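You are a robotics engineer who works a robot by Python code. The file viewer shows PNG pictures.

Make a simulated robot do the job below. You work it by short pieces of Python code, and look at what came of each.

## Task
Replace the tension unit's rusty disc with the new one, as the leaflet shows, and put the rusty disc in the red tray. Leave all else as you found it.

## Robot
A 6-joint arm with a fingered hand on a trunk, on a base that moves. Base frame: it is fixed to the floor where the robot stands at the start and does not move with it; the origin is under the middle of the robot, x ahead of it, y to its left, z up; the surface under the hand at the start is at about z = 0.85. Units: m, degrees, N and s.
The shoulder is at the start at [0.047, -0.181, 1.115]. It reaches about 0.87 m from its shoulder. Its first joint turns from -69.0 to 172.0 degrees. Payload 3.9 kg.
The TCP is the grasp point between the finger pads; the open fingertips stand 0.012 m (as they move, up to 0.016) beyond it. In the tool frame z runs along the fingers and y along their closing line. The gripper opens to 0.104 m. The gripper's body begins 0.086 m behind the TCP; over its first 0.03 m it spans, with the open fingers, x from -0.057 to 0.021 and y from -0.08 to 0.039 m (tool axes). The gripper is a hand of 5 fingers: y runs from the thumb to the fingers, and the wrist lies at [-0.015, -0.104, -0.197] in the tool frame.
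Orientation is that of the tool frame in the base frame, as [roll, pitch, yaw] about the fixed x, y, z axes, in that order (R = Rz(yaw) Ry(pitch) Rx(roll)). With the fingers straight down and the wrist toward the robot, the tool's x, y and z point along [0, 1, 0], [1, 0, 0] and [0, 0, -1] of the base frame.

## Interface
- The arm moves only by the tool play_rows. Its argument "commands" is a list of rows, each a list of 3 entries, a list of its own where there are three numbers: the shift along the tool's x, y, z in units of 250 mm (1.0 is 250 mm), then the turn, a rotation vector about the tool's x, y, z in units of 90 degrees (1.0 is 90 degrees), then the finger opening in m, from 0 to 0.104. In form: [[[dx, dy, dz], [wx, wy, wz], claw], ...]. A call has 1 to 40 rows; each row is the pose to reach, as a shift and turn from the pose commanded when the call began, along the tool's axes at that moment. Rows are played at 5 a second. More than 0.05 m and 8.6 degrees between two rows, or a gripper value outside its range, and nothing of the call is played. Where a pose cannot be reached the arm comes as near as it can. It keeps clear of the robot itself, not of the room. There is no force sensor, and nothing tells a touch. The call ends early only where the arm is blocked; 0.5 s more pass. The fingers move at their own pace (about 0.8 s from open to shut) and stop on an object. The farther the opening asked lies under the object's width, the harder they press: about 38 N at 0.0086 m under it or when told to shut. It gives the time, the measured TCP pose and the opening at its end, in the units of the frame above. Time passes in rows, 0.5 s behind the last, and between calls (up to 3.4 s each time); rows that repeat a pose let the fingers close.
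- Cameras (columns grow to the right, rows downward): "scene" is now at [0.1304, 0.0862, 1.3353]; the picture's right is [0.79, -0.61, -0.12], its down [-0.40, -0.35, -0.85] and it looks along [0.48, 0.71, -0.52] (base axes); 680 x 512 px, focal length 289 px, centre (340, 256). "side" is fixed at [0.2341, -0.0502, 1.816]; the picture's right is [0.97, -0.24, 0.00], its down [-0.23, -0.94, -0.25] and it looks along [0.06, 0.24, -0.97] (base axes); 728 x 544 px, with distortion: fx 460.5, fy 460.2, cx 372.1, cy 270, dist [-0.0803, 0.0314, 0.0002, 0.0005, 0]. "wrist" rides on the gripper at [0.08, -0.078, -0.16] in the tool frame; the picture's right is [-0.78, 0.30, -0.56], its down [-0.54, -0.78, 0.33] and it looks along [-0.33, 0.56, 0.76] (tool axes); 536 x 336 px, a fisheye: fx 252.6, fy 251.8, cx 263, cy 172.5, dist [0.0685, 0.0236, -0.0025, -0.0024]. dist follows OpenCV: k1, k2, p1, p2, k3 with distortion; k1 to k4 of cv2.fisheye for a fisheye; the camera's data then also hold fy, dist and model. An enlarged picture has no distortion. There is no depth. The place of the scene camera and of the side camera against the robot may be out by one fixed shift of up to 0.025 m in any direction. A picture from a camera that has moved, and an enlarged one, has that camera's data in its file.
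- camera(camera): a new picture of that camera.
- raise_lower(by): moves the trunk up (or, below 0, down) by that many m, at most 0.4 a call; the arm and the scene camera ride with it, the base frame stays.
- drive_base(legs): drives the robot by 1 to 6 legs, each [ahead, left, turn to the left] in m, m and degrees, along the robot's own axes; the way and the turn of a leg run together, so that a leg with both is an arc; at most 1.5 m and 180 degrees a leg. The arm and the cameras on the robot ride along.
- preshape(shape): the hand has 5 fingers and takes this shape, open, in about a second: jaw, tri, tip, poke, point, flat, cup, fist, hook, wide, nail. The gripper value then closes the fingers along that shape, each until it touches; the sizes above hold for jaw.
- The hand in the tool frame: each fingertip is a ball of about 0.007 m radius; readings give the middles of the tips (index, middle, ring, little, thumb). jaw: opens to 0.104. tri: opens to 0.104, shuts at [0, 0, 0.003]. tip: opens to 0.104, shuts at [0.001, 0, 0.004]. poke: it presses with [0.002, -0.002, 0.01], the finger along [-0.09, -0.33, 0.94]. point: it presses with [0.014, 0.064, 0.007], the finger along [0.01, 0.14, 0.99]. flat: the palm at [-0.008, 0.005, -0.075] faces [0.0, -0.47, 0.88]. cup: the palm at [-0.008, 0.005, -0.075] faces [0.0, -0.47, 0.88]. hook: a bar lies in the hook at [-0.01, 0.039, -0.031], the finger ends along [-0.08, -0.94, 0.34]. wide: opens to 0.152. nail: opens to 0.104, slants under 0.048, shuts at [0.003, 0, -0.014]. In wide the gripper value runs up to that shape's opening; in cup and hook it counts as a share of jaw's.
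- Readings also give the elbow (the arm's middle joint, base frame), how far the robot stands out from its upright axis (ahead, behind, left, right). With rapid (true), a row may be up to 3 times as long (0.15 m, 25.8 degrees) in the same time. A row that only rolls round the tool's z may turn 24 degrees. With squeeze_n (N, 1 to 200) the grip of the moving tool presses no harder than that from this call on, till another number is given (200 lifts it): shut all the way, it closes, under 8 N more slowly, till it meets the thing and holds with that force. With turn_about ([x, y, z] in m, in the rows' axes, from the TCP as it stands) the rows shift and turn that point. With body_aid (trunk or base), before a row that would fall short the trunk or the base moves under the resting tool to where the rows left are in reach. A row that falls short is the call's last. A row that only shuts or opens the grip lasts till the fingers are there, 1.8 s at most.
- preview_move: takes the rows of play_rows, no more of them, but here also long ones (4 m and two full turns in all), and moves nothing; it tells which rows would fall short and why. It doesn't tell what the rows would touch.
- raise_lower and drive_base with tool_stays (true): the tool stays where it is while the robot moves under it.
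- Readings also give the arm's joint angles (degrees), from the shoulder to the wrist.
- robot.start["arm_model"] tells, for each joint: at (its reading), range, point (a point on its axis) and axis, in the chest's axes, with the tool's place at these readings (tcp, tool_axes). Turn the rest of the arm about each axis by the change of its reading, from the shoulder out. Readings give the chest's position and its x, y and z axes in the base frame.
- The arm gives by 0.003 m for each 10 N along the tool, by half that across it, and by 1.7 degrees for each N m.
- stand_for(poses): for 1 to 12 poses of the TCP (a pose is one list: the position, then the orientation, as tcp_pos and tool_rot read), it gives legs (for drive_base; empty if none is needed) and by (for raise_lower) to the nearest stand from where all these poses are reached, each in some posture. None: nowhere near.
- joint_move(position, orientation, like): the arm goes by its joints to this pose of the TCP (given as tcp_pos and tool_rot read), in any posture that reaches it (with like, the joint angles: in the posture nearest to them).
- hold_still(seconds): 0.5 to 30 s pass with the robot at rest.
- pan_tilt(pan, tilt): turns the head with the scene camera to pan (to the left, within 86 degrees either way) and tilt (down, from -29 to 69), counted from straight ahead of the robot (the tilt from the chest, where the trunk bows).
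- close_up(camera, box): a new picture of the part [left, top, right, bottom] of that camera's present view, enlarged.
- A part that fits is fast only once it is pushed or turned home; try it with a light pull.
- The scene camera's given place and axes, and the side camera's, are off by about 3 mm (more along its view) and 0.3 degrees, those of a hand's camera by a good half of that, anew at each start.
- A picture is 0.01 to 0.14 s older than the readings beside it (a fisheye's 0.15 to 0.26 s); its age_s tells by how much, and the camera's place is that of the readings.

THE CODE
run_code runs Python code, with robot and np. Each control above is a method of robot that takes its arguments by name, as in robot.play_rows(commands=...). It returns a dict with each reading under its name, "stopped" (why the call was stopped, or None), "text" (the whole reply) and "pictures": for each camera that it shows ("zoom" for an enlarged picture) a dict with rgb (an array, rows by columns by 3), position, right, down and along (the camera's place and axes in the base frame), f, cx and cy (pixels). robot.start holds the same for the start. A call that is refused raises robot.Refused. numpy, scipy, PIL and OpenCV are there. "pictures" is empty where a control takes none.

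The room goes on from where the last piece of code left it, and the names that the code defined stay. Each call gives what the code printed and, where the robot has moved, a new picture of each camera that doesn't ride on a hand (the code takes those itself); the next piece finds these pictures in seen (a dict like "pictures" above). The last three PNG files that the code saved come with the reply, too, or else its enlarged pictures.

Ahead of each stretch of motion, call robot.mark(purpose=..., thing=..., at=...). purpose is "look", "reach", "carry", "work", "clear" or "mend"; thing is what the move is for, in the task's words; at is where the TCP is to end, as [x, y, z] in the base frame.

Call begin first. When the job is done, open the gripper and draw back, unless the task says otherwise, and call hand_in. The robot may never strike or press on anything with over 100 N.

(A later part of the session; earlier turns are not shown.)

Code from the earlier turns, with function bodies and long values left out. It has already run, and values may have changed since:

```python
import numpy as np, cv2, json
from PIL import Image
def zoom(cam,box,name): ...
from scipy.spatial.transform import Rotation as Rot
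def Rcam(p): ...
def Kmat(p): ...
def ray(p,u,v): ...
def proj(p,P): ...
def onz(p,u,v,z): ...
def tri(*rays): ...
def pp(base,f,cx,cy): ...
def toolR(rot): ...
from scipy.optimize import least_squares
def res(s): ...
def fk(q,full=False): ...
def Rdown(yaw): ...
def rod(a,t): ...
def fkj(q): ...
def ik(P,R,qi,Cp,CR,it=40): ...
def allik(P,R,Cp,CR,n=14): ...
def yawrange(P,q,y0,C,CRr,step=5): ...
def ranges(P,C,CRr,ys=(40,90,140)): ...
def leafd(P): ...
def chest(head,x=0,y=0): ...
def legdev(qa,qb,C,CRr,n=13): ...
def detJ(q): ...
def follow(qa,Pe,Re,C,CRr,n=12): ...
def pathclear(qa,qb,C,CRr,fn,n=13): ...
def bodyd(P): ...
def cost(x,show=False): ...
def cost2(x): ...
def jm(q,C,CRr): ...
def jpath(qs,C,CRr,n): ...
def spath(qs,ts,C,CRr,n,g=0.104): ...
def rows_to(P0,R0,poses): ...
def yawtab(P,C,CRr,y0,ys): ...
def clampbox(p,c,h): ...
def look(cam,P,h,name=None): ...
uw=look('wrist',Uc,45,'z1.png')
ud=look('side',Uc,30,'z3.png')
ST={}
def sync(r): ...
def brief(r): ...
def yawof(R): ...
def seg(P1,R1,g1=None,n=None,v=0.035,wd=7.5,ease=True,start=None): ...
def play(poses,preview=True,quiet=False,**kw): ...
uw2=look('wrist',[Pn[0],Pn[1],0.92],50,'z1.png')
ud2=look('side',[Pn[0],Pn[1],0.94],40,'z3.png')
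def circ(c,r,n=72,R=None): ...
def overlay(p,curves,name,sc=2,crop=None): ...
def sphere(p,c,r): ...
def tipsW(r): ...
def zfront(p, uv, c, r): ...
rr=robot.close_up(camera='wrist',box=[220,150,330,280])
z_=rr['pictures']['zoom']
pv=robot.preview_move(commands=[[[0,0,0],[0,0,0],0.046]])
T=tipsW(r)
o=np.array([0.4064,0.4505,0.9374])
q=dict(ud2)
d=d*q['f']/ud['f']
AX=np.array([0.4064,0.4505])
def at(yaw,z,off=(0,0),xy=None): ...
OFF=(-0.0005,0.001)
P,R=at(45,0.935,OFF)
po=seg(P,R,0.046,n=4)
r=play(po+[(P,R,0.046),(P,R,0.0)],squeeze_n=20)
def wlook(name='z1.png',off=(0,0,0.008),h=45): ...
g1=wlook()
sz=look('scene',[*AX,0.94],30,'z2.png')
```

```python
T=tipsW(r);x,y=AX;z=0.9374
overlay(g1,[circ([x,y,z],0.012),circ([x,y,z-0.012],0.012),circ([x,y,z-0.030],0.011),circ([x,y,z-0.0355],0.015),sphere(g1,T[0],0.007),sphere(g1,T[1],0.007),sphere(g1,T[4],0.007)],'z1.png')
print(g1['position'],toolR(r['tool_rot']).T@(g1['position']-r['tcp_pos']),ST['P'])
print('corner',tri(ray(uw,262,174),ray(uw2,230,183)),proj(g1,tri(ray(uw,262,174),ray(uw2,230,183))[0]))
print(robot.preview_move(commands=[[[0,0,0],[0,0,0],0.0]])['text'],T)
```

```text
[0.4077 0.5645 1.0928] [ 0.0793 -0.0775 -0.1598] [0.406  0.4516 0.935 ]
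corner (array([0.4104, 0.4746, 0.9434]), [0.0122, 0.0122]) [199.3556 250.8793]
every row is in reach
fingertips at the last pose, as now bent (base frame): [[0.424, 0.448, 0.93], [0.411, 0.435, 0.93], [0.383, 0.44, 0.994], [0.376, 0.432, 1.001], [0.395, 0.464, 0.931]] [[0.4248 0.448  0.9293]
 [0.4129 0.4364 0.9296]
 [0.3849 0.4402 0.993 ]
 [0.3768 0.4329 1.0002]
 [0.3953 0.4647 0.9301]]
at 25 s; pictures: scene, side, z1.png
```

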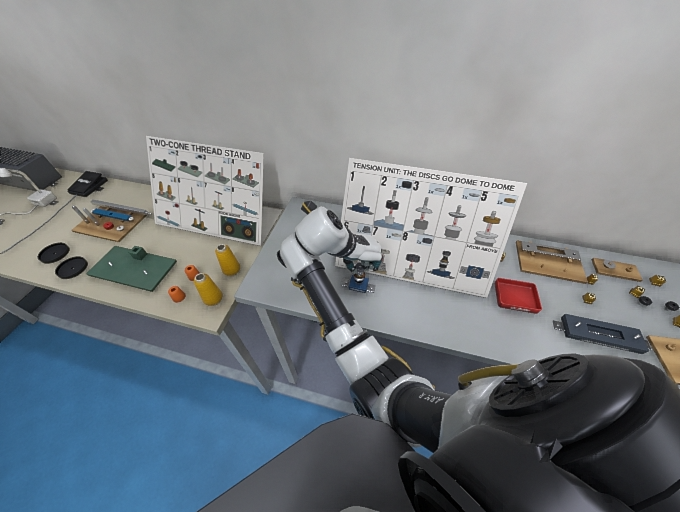

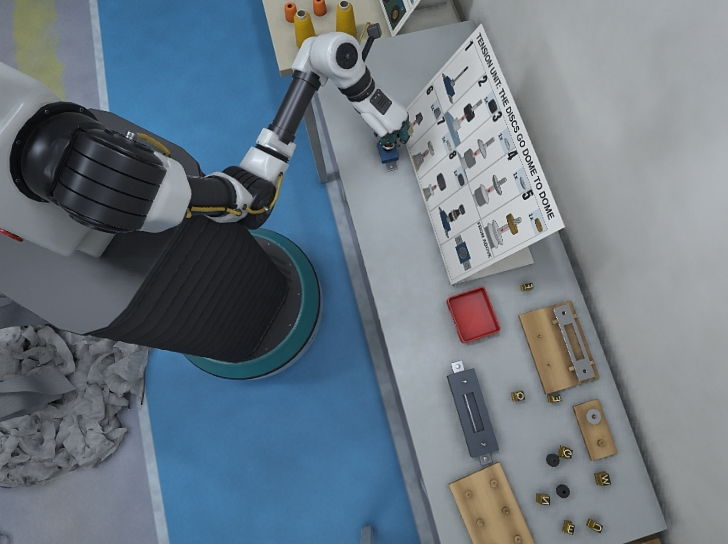

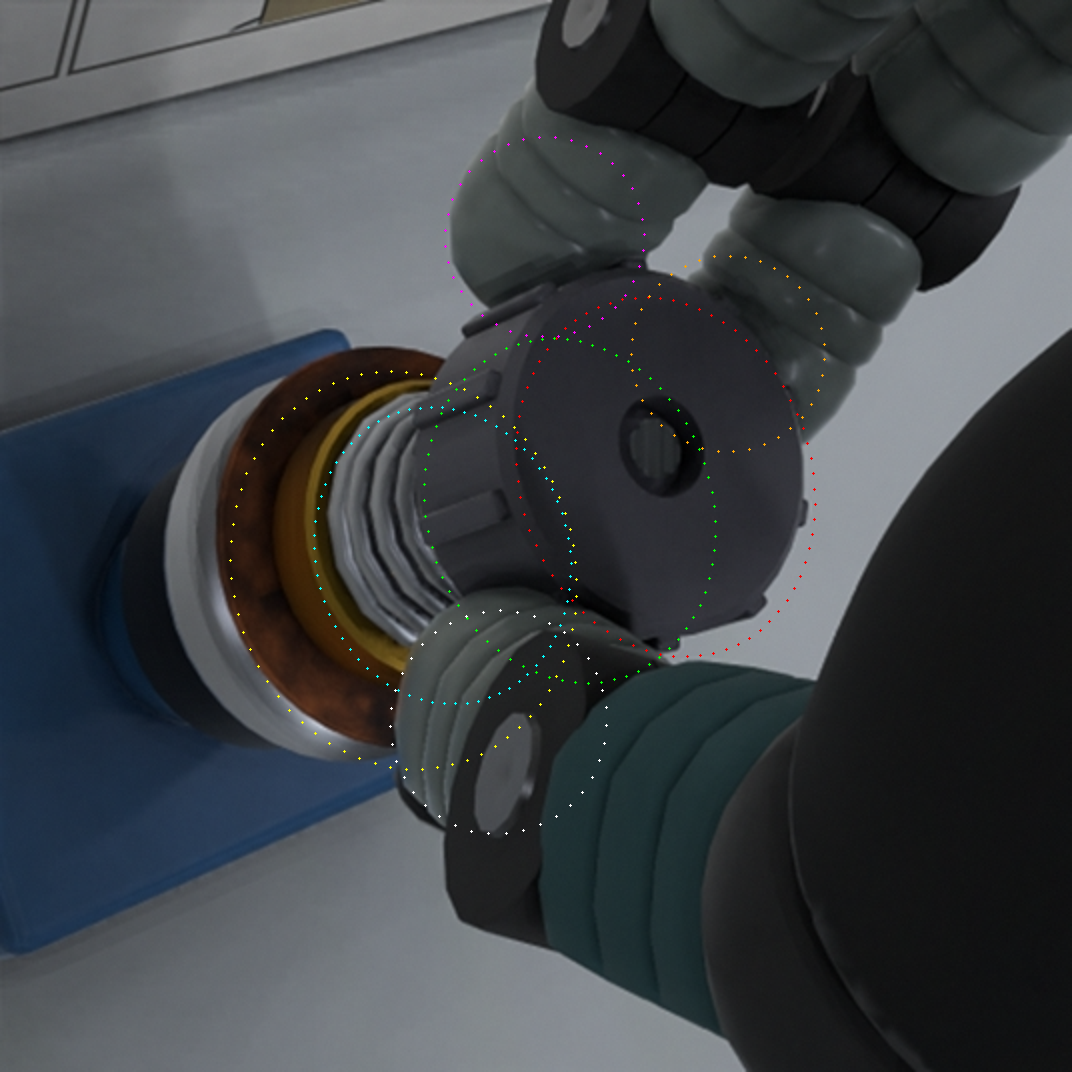

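```python
print(r['pictures'].keys())
AX=np.array([0.4071,0.4511])
def turn(d,dz=0,g=None,step=7.5,xy=None,start=None):
    P0,R0,g0=start if start is not None else (ST['P'],ST['R'],ST['g'])
    xy=AX if xy is None else xy;c=np.array([xy[0],xy[1],0]);g=g0 if g is None else g
    n=int(np.ceil(abs(d)/step))+1
    w_=np.ones(n);w_[0]=w_[-1]=0.5;s_=np.cumsum(w_)/w_.sum()
    out=[]
    for t in s_:
        Rz=Rot.from_euler('z',d*t,degrees=True).as_matrix()
        out.append((c+Rz@(P0-c)+[0,0,dz*t],Rz@R0,g))
    return out
C4,CR4=np.array(r['chest position']),np.array(r['chest axes']).T
q=np.array(r['joint angles'])
for y_ in range(60,241,20):
    q,e=ik([*AX,0.935],Rdown(y_),q,C4,CR4);_,_,PP,A=fkj(q);PP=PP@CR4.T+C4;A=A@CR4.T
    print(y_,q.round(0),[round(leafd(PP[4]+s_*A[4]),3) for s_ in (-0.11,-0.06,0,0.045)],round(leafd(PP[5]),3))
robot.mark(purpose='work',thing="tension unit's nut (unscrew)",at=[*AX.tolist(),0.936])
r=play(turn(165,0.0008))
g2=wlook();print(proj(g2,[*AX,0.9374]))
sz=look('scene',[*AX,0.94],30,'z2.png')
```

```text
dict_keys([])
60 [  14.    3.    0.   97.  -34. -100.   68.] [np.float64(0.282), np.float64(0.274), np.float64(0.266), np.float64(0.26)] 0.22
80 [  8.   6.   0. 105. -24. -92.  53.] [np.float64(0.298), np.float64(0.286), np.float64(0.273), np.float64(0.262)] 0.223
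100 [  4.  13.   0. 111. -10. -86.  39.] [np.float64(0.309), np.float64(0.29), np.float64(0.268), np.float64(0.251)] 0.218
120 [ -0.  22.   0. 115.   8. -79.  26.] [np.float64(0.312), np.float64(0.285), np.float64(0.253), np.float64(0.229)] 0.207
140 [ -3.  33.   0. 115.  27. -72.  12.] [np.float64(0.305), np.float64(0.27), np.float64(0.229), np.float64(0.198)] 0.189
160 [ -2.  41.   0. 112.  47. -68.  -7.] [np.float64(0.29), np.float64(0.248), np.float64(0.199), np.float64(0.162)] 0.168
180 [  3.  44.   0. 106.  64. -73. -31.] [np.float64(0.266), np.float64(0.221), np.float64(0.167), np.float64(0.126)] 0.146
200 [ 11.  42.   0.  98.  73. -85. -53.] [np.float64(0.237), np.float64(0.191), np.float64(0.136), np.float64(0.095)] 0.125
220 [  20.   37.    0.   88.   74. -101.  -73.] [np.float64(0.21), np.float64(0.165), np.float64(0.111), np.float64(0.07)] 0.109
240 [  28.   31.    0.   79.   68. -115.  -92.] [np.float64(0.19), np.float64(0.147), np.float64(0.094), np.float64(0.055)] 0.098
t 30.5 tcp [0.4071, 0.4506, 0.935] rot [-179.9, 0.0, -149.8] grip 0.0162 stop None q [15.2, 39.6, 0.0, 94.3, 74.3, -92.8, -62.7] 
 tips [[0.0091, 0.0151, 0.0036], [-0.0085, 0.0153, 0.0038], [-0.0249, -0.0049, -0.0654], [-0.0371, -0.006, -0.0706], [0.0002, -0.0166, 0.0024]]
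[316.323 239.403]
at 30 s; pictures: scene, side, z1.png, z2.png
```

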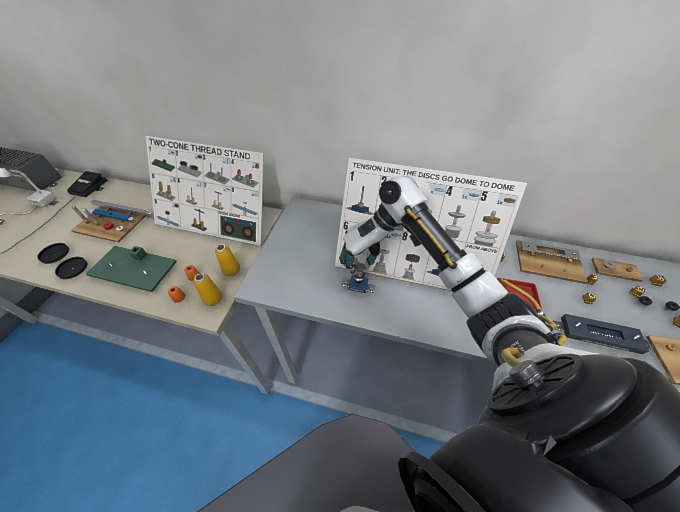

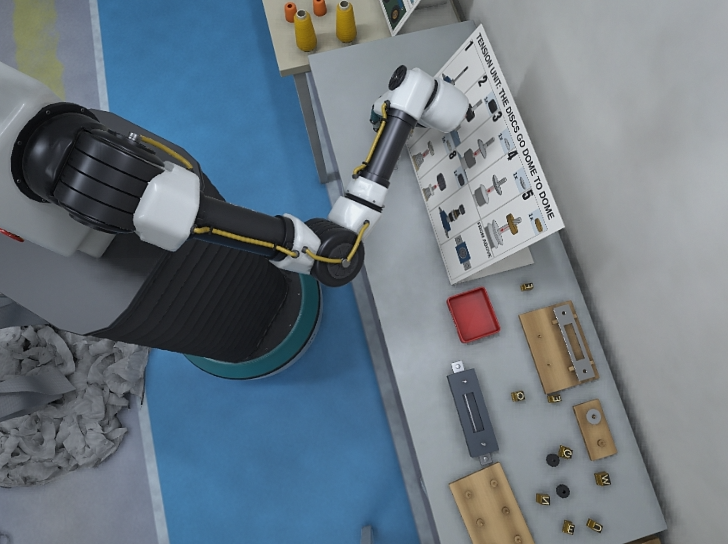

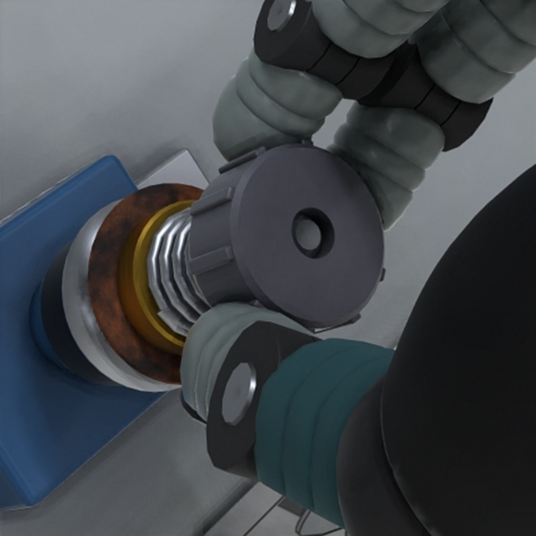

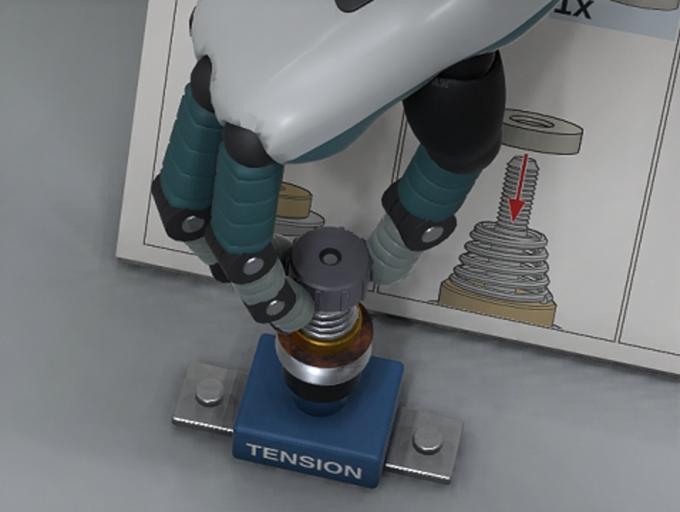

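```python
w0=robot.start['pictures']['wrist'];Rs=toolR(robot.start['tool_rot'])
WC_R=Rs.T@Rcam(w0);WC_P=Rs.T@(w0['position']-np.array(robot.start['tcp_pos']));print(WC_P,WC_R.T)
def intool(p):
    q=dict(p);q['position']=WC_P;q['right'],q['down'],q['along']=WC_R.T;return q
def posed(p,P,R):
    q=dict(p);q['position']=P+R@WC_P;q['right'],q['down'],q['along']=(R@WC_R).T;return q
def roll_open(y1,g,z=None,step=16):
    P0,R0=ST['P'].copy(),ST['R'];y0=yawof(R0)%360;d=y1-y0
    n=int(np.ceil(abs(d)/step))+1;w_=np.ones(n);w_[0]=w_[-1]=0.5;s_=np.cumsum(w_)/w_.sum()
    return [(P0,R0,g)]+[(P0,Rot.from_euler('z',d*t,degrees=True).as_matrix()@R0,g) for t in s_]
def stroke(y0,y1,z,dz,sq=15,gopen=0.042):
    po=roll_open(y0,gopen);P,R=at(y0,z,OFF)
    po+=[(P,R,gopen),(P,R,0.0)]
    play(po,quiet=True,squeeze_n=sq)
    return play(turn(y1-y0,dz),squeeze_n=sq)
OFF=(0.0,0.001)
r=stroke(37,212,0.936,0.0008)
g3=wlook();print(proj(g3,[*AX,0.9374]))
sz3=look('scene',[*AX,0.94],30,'z2.png')
```

```text
[ 0.0792 -0.0788 -0.159 ] [[-0.7758  0.2946 -0.558 ]
 [-0.5341 -0.7775  0.3321]
 [-0.336   0.5556  0.7605]]
t 41.3 tcp [0.4078, 0.4512, 0.9342] rot [180.0, 0.1, -147.8] grip 0.0173 stop None q [15.9, 39.3, 0.0, 93.5, 74.8, -94.1, -64.7] 
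 tips [[0.0098, 0.0138, 0.0044], [-0.0085, 0.0153, 0.0038], [-0.0238, -0.0052, -0.0645], [-0.0375, -0.0049, -0.0714], [0.0022, -0.0173, 0.0019]]
[309.1563 239.8309]
at 41 s; pictures: scene, side, z1.png, z2.png
```

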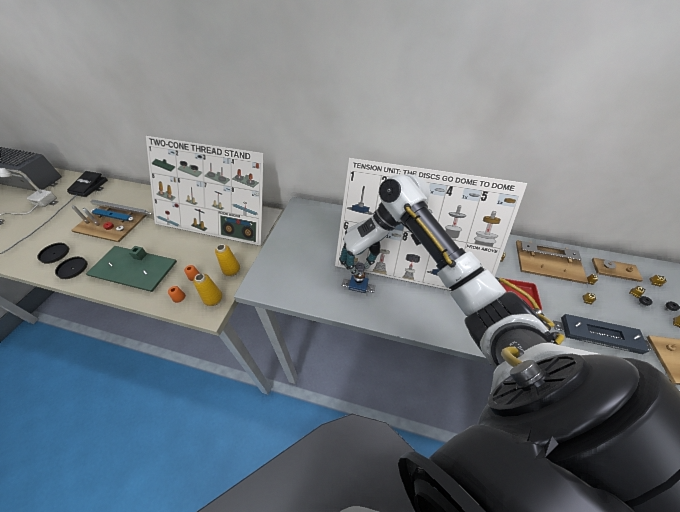

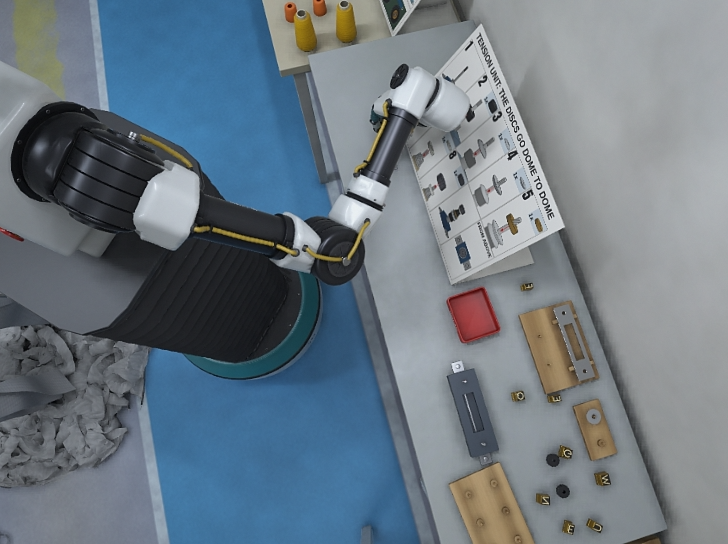

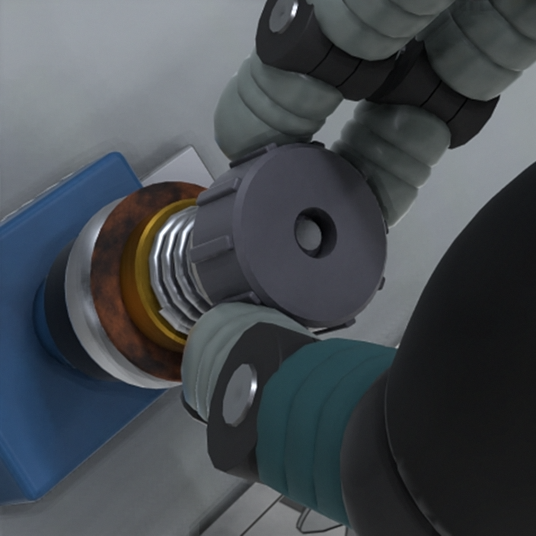

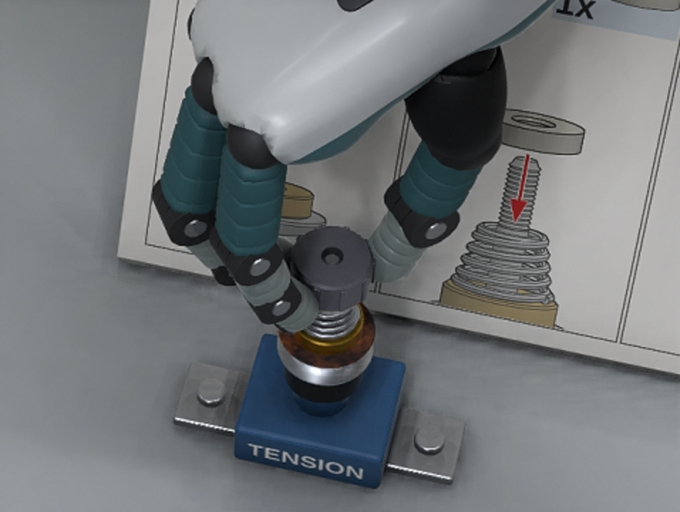

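```python
WC_P=np.array([0.0797,-0.078,-0.1597])
NS=2;tot=340
G=[g1,g2,g3]
for k in range(2):
    r=stroke(37,212,0.936+0.0005*(NS-1),0.0005);NS+=1;tot+=175
    G.append(wlook())
sz3=look('scene',[*AX,0.94],30,'z2.png')
def strip(G,name='z3.png'):
    ims=[]
    for g in G:
        c=proj(intool(g),[0,0,-0.003]);x,y=int(c[0]),int(c[1])
        a=g['rgb'][y-70:y+50,x-60:x+60].astype(float);a=np.clip(a*2.0,0,255).astype(np.uint8)
        ims.append(cv2.resize(a,(300,300),interpolation=cv2.INTER_CUBIC))
    Image.fromarray(np.hstack(ims)).save(name)
strip(G)
```

```text
t 52.9 tcp [0.4075, 0.4508, 0.9368] rot [179.8, 0.1, -148.0] grip 0.0147 stop None q [15.9, 39.5, 0.0, 93.5, 75.1, -94.0, -64.5] 
 tips [[0.0103, 0.015, 0.004], [-0.0086, 0.0163, 0.0046], [-0.0249, -0.0038, -0.0657], [-0.037, -0.0057, -0.0715], [0.001, -0.0156, 0.0026]]
t 64.0 tcp [0.407, 0.4499, 0.9363] rot [179.7, 0.1, -147.9] grip 0.0172 stop None q [15.8, 39.6, 0.0, 93.7, 75.1, -93.9, -64.6] 
 tips [[0.0086, 0.0148, 0.0033], [-0.0083, 0.0166, 0.0038], [-0.026, -0.0042, -0.066], [-0.0371, -0.005, -0.0697], [0.0006, -0.0176, 0.0027]]
at 64 s; pictures: scene, side, z1.png, z2.png, z3.png
```

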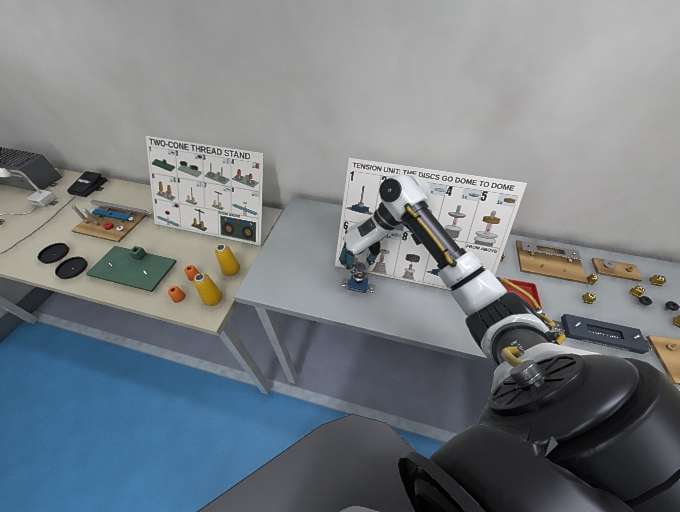

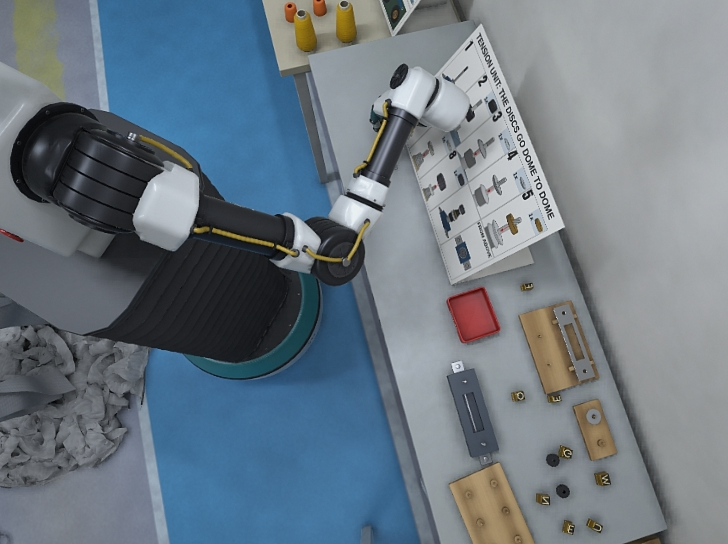

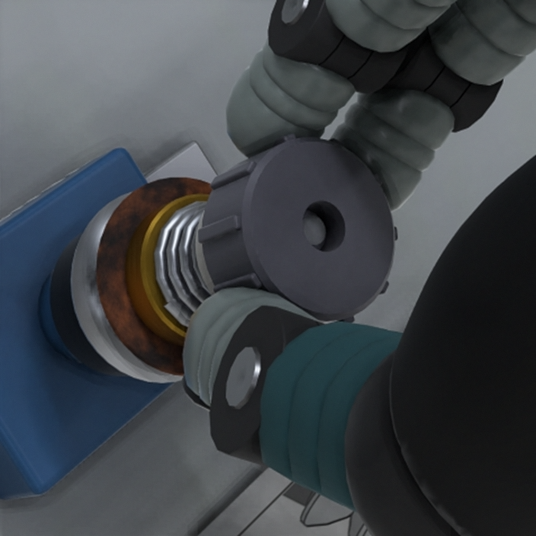

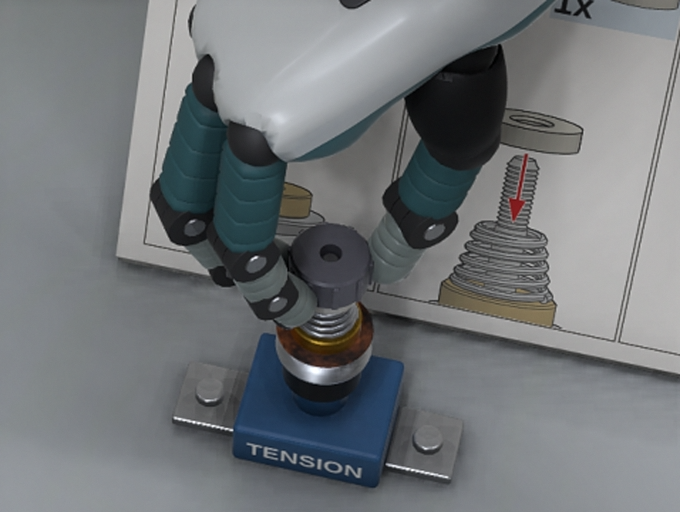

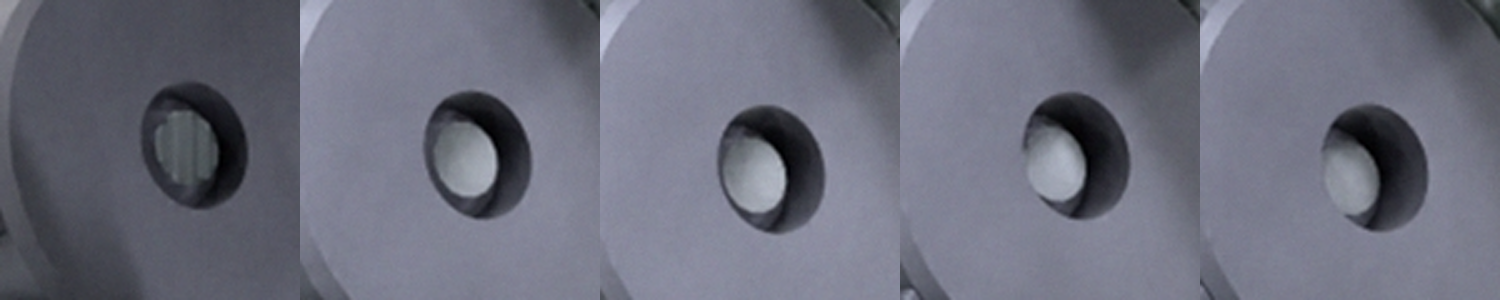

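```python
from scipy.ndimage import map_coordinates, gaussian_filter
def fitcirc(p,c0,r,arcs=((0,360),),Rn=None,free='xy',k=6,iters=4,fitr=False,ch=None,pol=0,ret=False):
    img=p['rgb'].astype(float)
    chans=[gaussian_filter(img[...,i],1.0) for i in range(3)] if ch is None else [gaussian_filter(img@np.array(ch,float),1.0)]
    Rn=np.eye(3) if Rn is None else Rn
    th=np.radians(np.concatenate([np.arange(a,b,3.) for a,b in arcs]))
    E=np.c_[np.cos(th),np.sin(th),0*th]@Rn.T
    c=np.array(c0,float);fi=['xyz'.index(f) for f in free]
    for it in range(iters):
        uv=proj(p,c+r*E);tn=proj(p,c+r*(np.c_[np.cos(th+.01),np.sin(th+.01),0*th]@Rn.T))-uv
        nn=np.c_[tn[:,1],-tn[:,0]];nn/=np.linalg.norm(nn,axis=1)[:,None]
        nn*=np.sign(((proj(p,c+1.05*r*E)-uv)*nn).sum(1))[:,None]
        kk=k if it<2 else min(k,3)
        s_=np.arange(-kk,kk+.01,.25);pts=uv[:,None]+s_[None,:,None]*nn[:,None]
        gs=[np.gradient(map_coordinates(c_,[pts[...,1],pts[...,0]],order=1,mode='nearest'),axis=1) for c_ in chans]
        g=np.sqrt(sum(x*x for x in gs)) if pol==0 else pol*sum(gs)
        j=g.argmax(1);tg=pts[np.arange(len(j)),j]
        def f(x):
            cc=c.copy();cc[fi]+=x[:len(fi)]/1000;rr=r+(x[-1]/1000 if fitr else 0)
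            return ((proj(p,cc+rr*E)-tg)*nn).sum(1)
        s=least_squares(f,np.zeros(len(fi)+fitr),loss='cauchy',f_scale=0.6)
        c[fi]+=s.x[:len(fi)]/1000
        if fitr: r+=s.x[-1]/1000
    return c,r,float(np.median(np.abs(s.fun)))
def nutheight(g):
    t=intool(g)
    hsv=cv2.cvtColor(g['rgb'],cv2.COLOR_RGB2HSV)
    c0=proj(t,[0,0,-0.003]);x,y=int(c0[0]),int(c0[1])
    a=gaussian_filter(g['rgb'].astype(float).mean(2),1.5)
    best=None
    for dx in (-0.001,0.0005,0.002):
        for dy in (-0.001,0.0005,0.002):
            c,_,e=fitcirc(t,[dx,dy,-0.003],0.0033,k=8,ch=(1,1,1),pol=1)
            if best is None or e<best[1]: best=(c,e)
    ch_=best[0]
    best=None
    for z in (0.032,0.035,0.038,0.041,0.044):
        c,_,e=fitcirc(t,[ch_[0],ch_[1],z],0.015,arcs=((-40,75),),k=8,free='xy',ch=(-1,0,1.3),pol=1)
        if best is None or e<best[1]: best=(c,e)
    o,d=ray(t,*proj(t,best[0]));cc=ch_
    # depth of the disc below the nut top, both on one axis
    A_=np.linalg.lstsq(d[:2,None],(cc-o)[:2],rcond=None)[0][0]
    return round(1000*((o+A_*d)[2]+0.003),2),ch_.round(4),round(best[1],2)
for g in G: print(nutheight(g))
```

```text
(np.float64(36.74), array([-0.0017,  0.0028, -0.003 ]), 0.26)
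(np.float64(37.13), array([-0.001 ,  0.0019, -0.003 ]), 0.19)
(np.float64(37.21), array([-0.0008,  0.0009, -0.003 ]), 0.24)
(np.float64(37.88), array([-0.001 ,  0.0019, -0.003 ]), 0.24)
(np.float64(38.53), array([-0.0013,  0.0013, -0.003 ]), 0.22)
at 64 s; pictures: none, as the robot has not moved
```

```python
def unscrew(n):
    global NS,tot,r
    for k in range(n):
        r=stroke(37,212,0.9362+0.000486*(NS-1),0.0017);NS+=1;tot+=175
        G.append(wlook());h=nutheight(G[-1]);ex=36.6+tot/360
        print(NS,tot,h,'expected',round(ex,2))
        if h[0]>ex+1.0 or h[0]<ex-1.0: print('changed');break
unscrew(3)
sz3=look('scene',[*AX,0.94],30,'z2.png');strip(G[-5:])
```

```text
t 75.3 tcp [0.4066, 0.4505, 0.9381] rot [179.8, -0.1, -147.8] grip 0.0164 stop None q [16.0, 39.5, 0.0, 93.7, 75.2, -94.4, -64.3] 
 tips [[0.0076, 0.0137, 0.0044], [-0.0082, 0.0161, 0.0047], [-0.0254, -0.0032, -0.0655], [-0.037, -0.0053, -0.0697], [-0.0009, -0.0188, 0.003]]
5 865 (np.float64(38.41), array([-0.0021,  0.0006, -0.003 ]), 0.2) expected 39.0
t 86.7 tcp [0.4075, 0.4508, 0.9379] rot [-179.9, 0.2, -147.8] grip 0.0179 stop None q [15.9, 39.5, 0.0, 94.0, 74.8, -94.2, -64.1] 
 tips [[0.0086, 0.0156, 0.0038], [-0.0098, 0.0153, 0.0045], [-0.0249, -0.0038, -0.0658], [-0.0367, -0.0067, -0.0712], [0.0013, -0.0172, 0.0029]]
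6 1040 (np.float64(39.06), array([-0.0004,  0.0012, -0.003 ]), 0.2) expected 39.49
t 98.1 tcp [0.4065, 0.4512, 0.9393] rot [-179.9, 0.2, -147.9] grip 0.0176 stop None q [15.8, 39.7, 0.0, 94.2, 75.1, -94.2, -64.0] 
 tips [[0.0093, 0.0154, 0.0043], [-0.0083, 0.0144, 0.0032], [-0.0249, -0.0038, -0.0665], [-0.037, -0.0046, -0.0717], [-0.0005, -0.0172, 0.0029]]
7 1215 (np.float64(39.36), array([-0.0009,  0.001 , -0.003 ]), 0.22) expected 39.98
at 98 s; pictures: scene, side, z1.png, z2.png, z3.png
```

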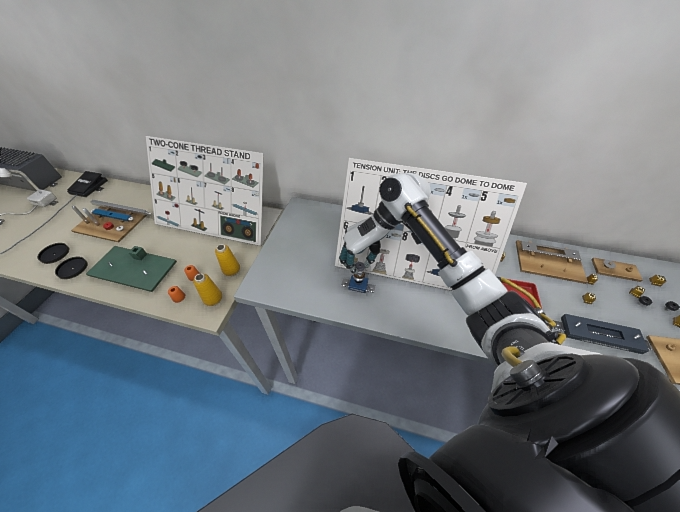

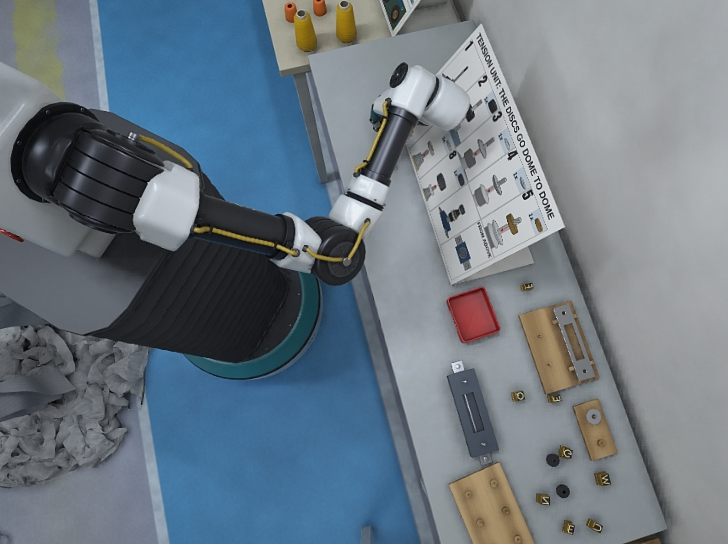

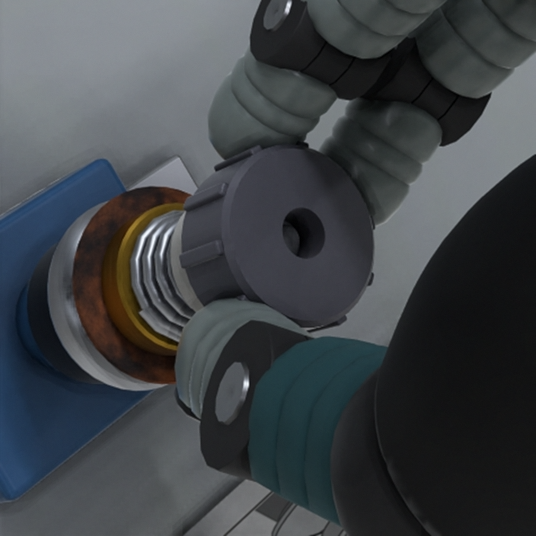

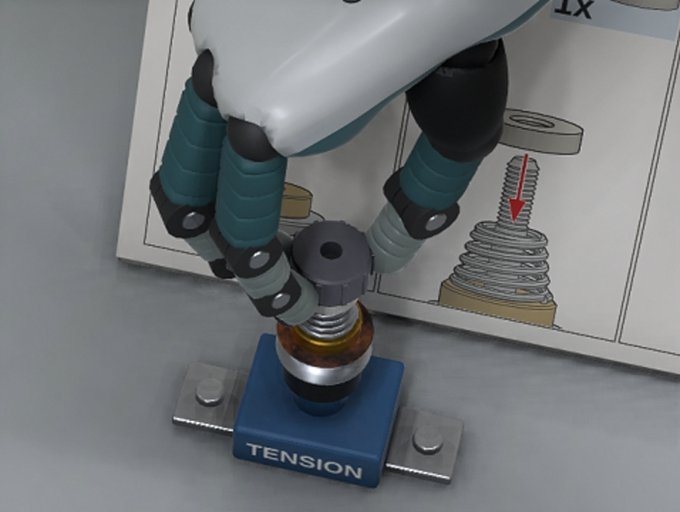

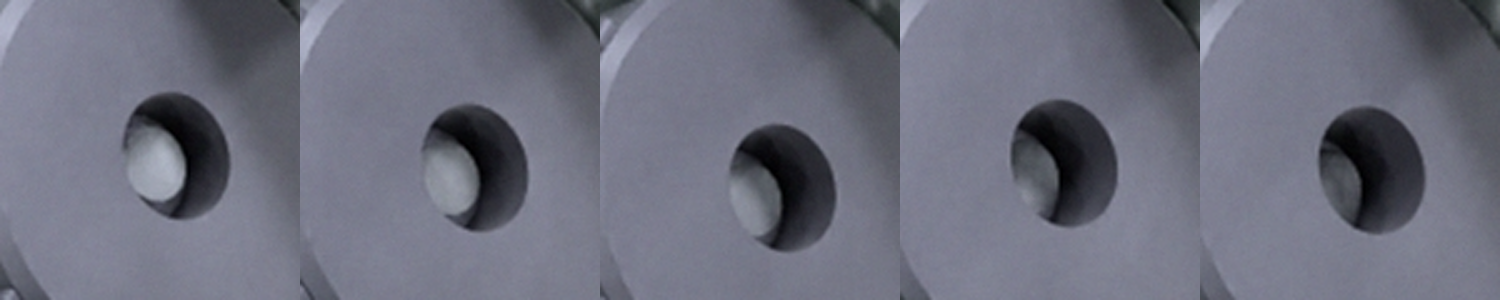

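```python
def unscrew(n):
    global NS,tot,r
    for k in range(n):
        r=stroke(37,212,0.9362+0.000486*(NS-1),0.0020);NS+=1;tot+=175
        G.append(wlook());h=nutheight(G[-1]);ex=36.1+tot/360
        print(NS,tot,h,'expected',round(ex,2))
        if h[0]>ex+0.9 or h[0]<ex-0.9: print('changed');break
unscrew(3)
sz3=look('scene',[*AX,0.94],30,'z2.png');strip(G[-5:])
```

```text
t 109.2 tcp [0.4077, 0.4512, 0.9397] rot [-179.9, 0.0, -147.8] grip 0.0175 stop None q [15.9, 39.7, 0.0, 94.1, 75.2, -94.3, -64.0] 
 tips [[0.0093, 0.0154, 0.0043], [-0.0086, 0.0142, 0.0044], [-0.0252, -0.0036, -0.066], [-0.0367, -0.0058, -0.0711], [0.0001, -0.0162, 0.0021]]
8 1390 (np.float64(39.93), array([-0.0007,  0.0007, -0.003 ]), 0.22) expected 39.96
t 120.6 tcp [0.4059, 0.4512, 0.9399] rot [179.7, -0.1, -147.9] grip 0.017 stop None q [16.0, 39.9, 0.0, 93.9, 75.6, -94.3, -64.1] 
 tips [[0.0106, 0.0143, 0.0044], [-0.0078, 0.016, 0.0043], [-0.0259, -0.004, -0.0656], [-0.0383, -0.005, -0.0715], [0.0004, -0.0162, 0.002]]
9 1565 (np.float64(40.02), array([-0.0008,  0.0009, -0.003 ]), 0.17) expected 40.45
t 131.9 tcp [0.407, 0.4506, 0.941] rot [179.7, 0.4, -147.9] grip 0.0167 stop None q [15.6, 40.1, 0.0, 94.4, 75.7, -93.8, -64.0] 
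 tips [[0.0095, 0.0141, 0.0034], [-0.0086, 0.0154, 0.0038], [-0.0249, -0.0038, -0.0649], [-0.0371, -0.0061, -0.0711], [-0.0005, -0.0167, 0.003]]
10 1740 (np.float64(41.33), array([-0.0008,  0.0009, -0.003 ]), 0.24) expected 40.93
at 132 s; pictures: scene, side, z1.png, z2.png, z3.png
```

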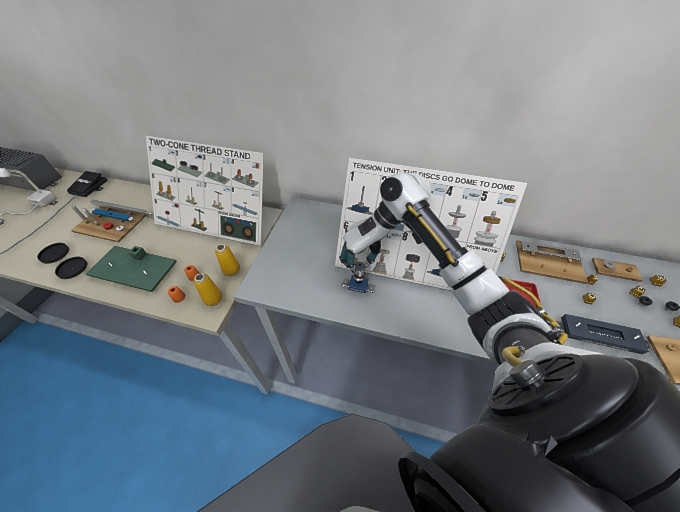

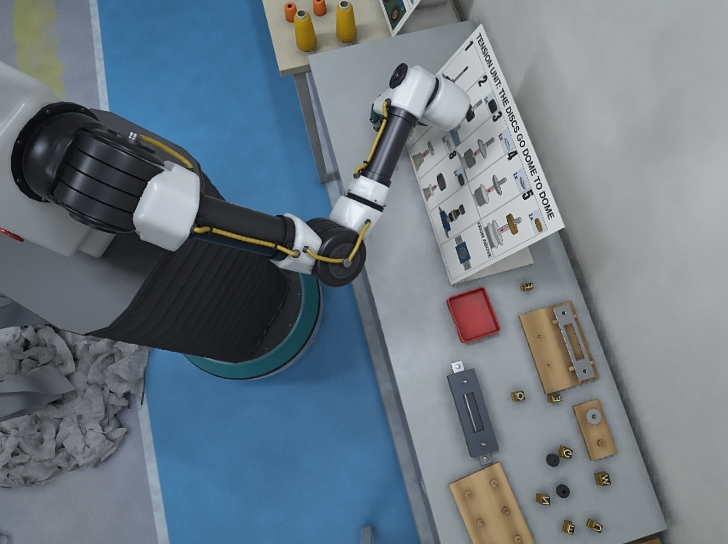

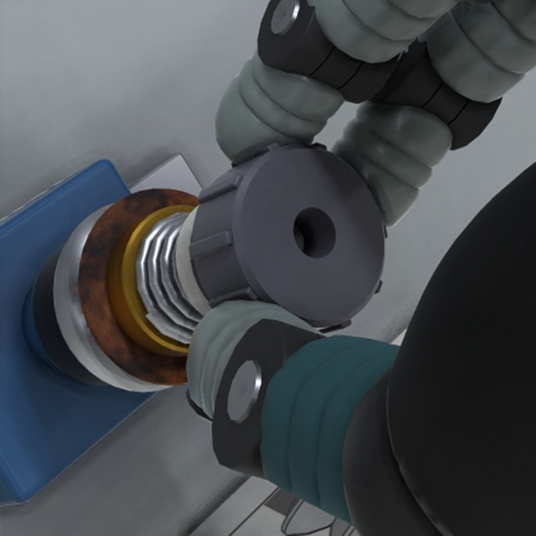

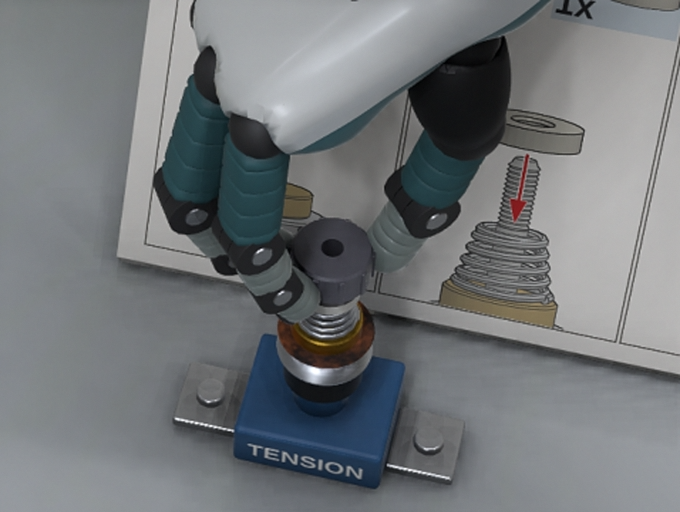

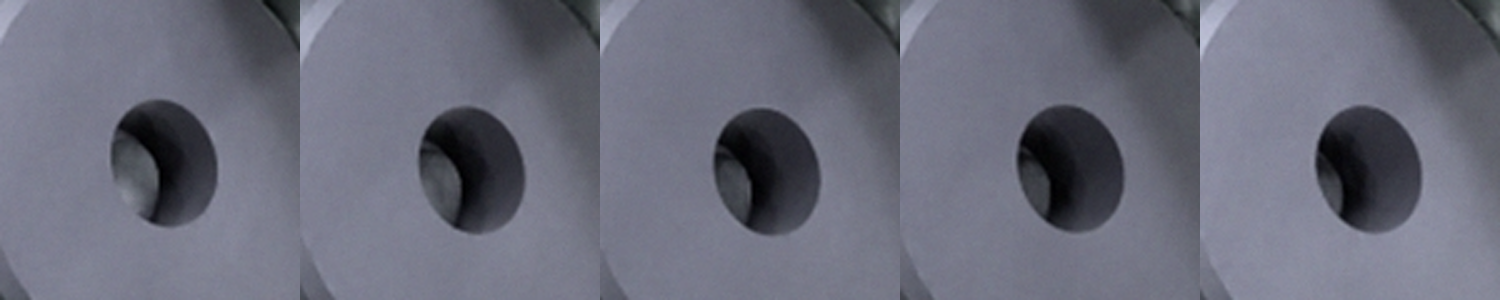

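```python
r=play(seg(ST['P']+[0,0,0.0025],ST['R'],n=2))
G.append(wlook());print(nutheight(G[-1]));strip(G[-5:])
```

```text
t 132.6 tcp [0.4072, 0.4507, 0.9409] rot [-179.8, 0.1, -147.9] grip 0.0166 stop None q [16.0, 39.8, 0.0, 94.4, 75.2, -94.5, -63.7] 
 tips [[0.0095, 0.0141, 0.0034], [-0.0086, 0.0154, 0.0038], [-0.0249, -0.0038, -0.0649], [-0.0371, -0.0061, -0.0711], [-0.0005, -0.0167, 0.003]]
(np.float64(40.55), array([-0.0004,  0.0006, -0.003 ]), 0.21)
at 133 s; pictures: scene, side, z1.png, z3.png
```

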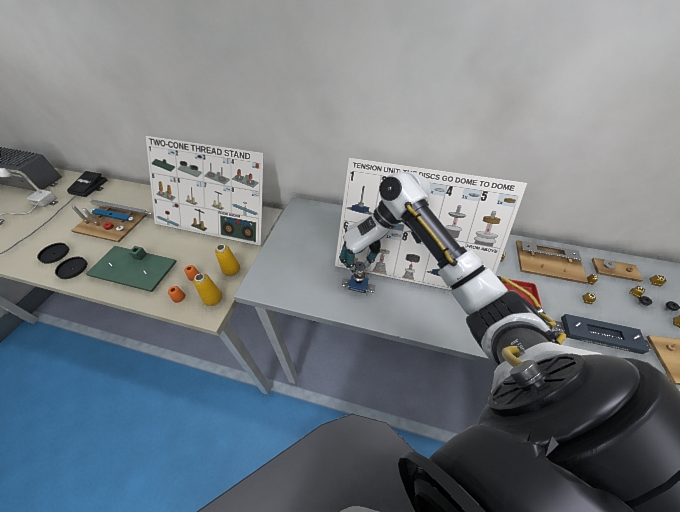

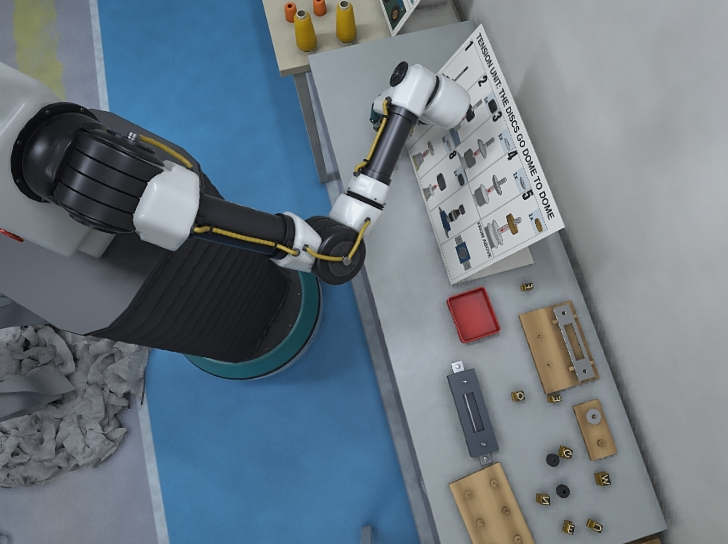

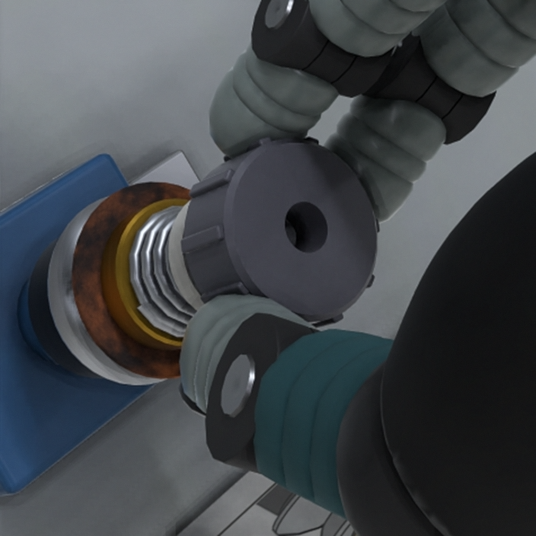

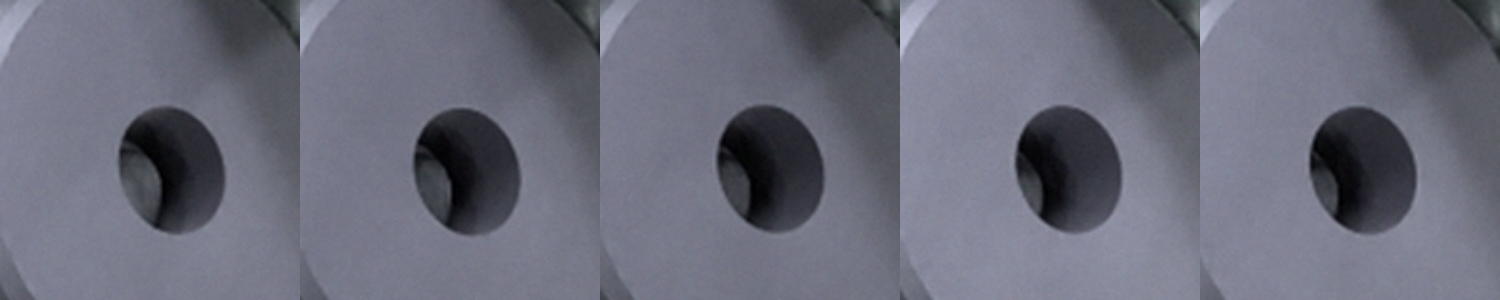

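```python
ST['g']=0.0
unscrew(3)
sz3=look('scene',[*AX,0.94],30,'z2.png');strip(G[-5:])
```

```text
t 143.9 tcp [0.4077, 0.451, 0.9427] rot [-180.0, 0.4, -147.6] grip 0.0192 stop None q [15.9, 39.9, 0.0, 94.5, 75.3, -94.5, -63.9] 
 tips [[0.0085, 0.0138, 0.0037], [-0.0098, 0.0161, 0.0031], [-0.0253, -0.0032, -0.0661], [-0.0372, -0.006, -0.0709], [-0.0006, -0.0174, 0.0022]]
11 1915 (np.float64(43.7), array([-0.002 ,  0.0007, -0.003 ]), 0.22) expected 41.42
changed
at 144 s; pictures: scene, side, z1.png, z2.png, z3.png
```

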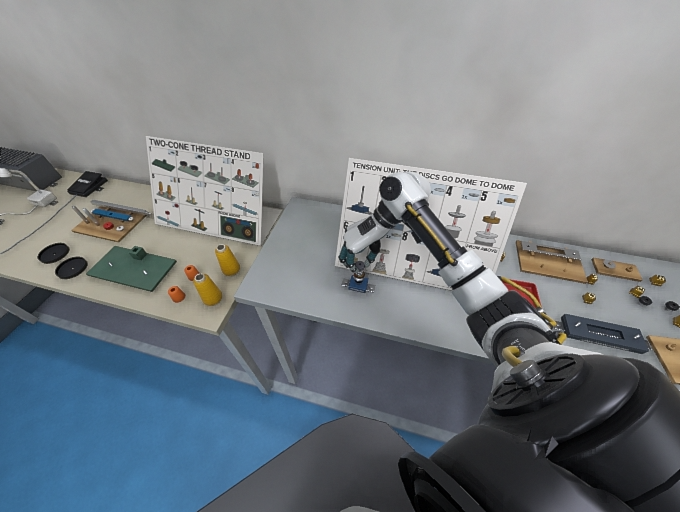

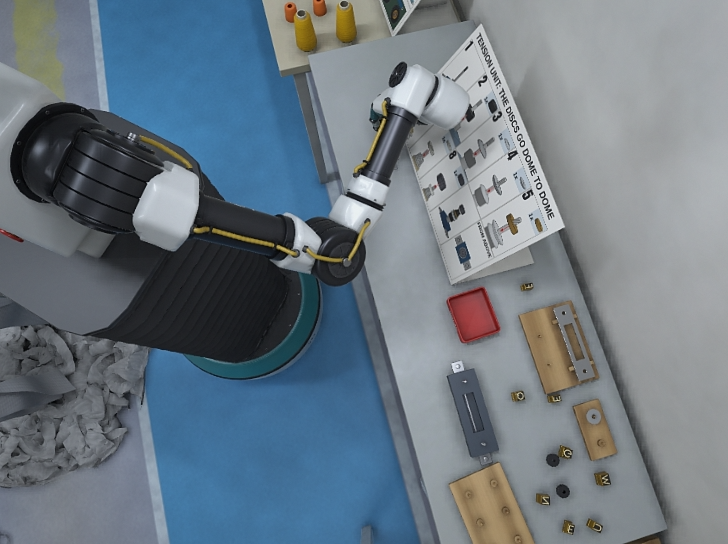

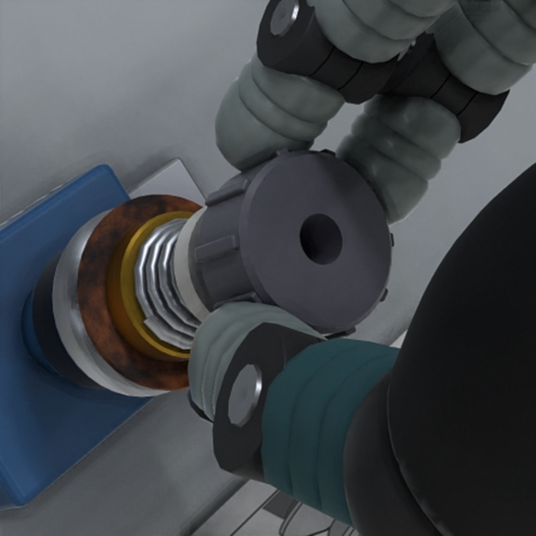

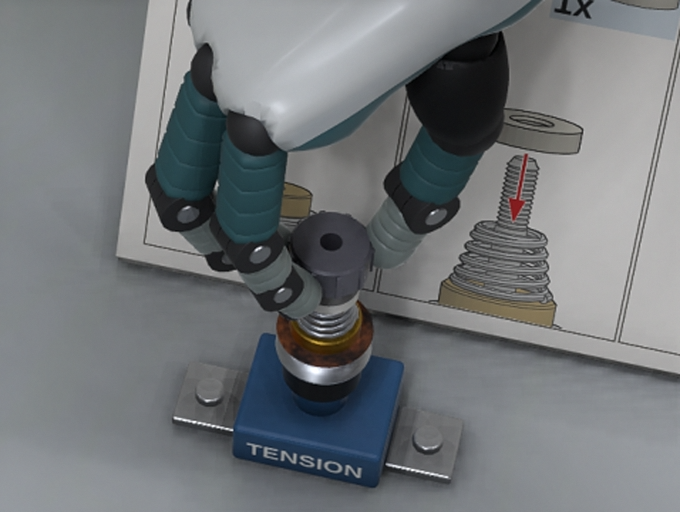

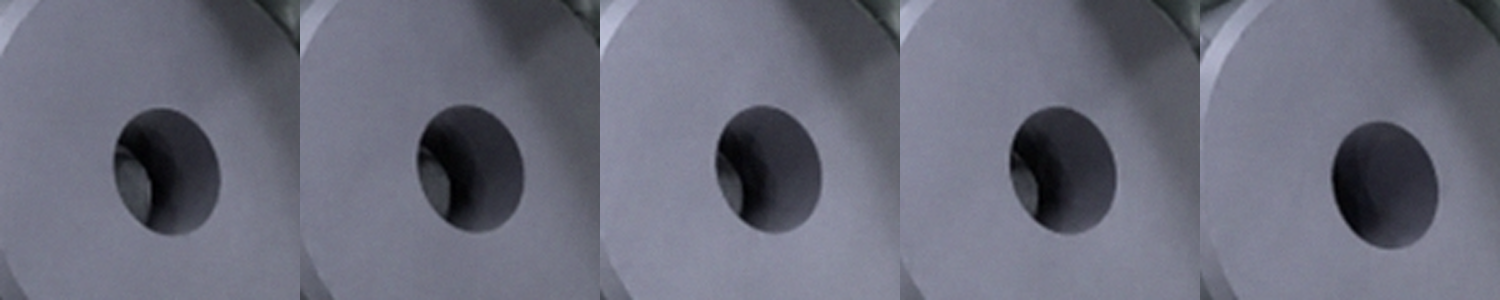

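```python
NUT_FREE=dict(P=ST['P'].copy(),R=ST['R'].copy(),r=r,g=G[-1])
robot.mark(purpose='carry',thing="tension unit's nut (set aside on the table)",at=[0.345,0.33,0.856])
P=ST['P'].copy()
r=play([(P+[0,0,d],ST['R'],0.0) for d in (0.002,0.005,0.010,0.017,0.025)])
n1=look('wrist',[*AX,0.935],50,'z1.png')
sz3=look('scene',[*AX,0.925],28,'z2.png')
n1b=look('wrist',[*AX,0.86],60,'z3.png')
```

```text
t 145.2 tcp [0.4069, 0.4501, 0.968] rot [-179.8, 0.3, -147.8] grip 0.0187 stop None q [16.6, 42.2, 0.0, 97.3, 77.7, -95.4, -60.5] 
 tips [[0.0085, 0.0138, 0.0037], [-0.0087, 0.0169, 0.0031], [-0.0253, -0.0032, -0.0661], [-0.0372, -0.006, -0.0709], [-0.0003, -0.0165, 0.0035]]
at 145 s; pictures: scene, side, z1.png, z2.png, z3.png
```

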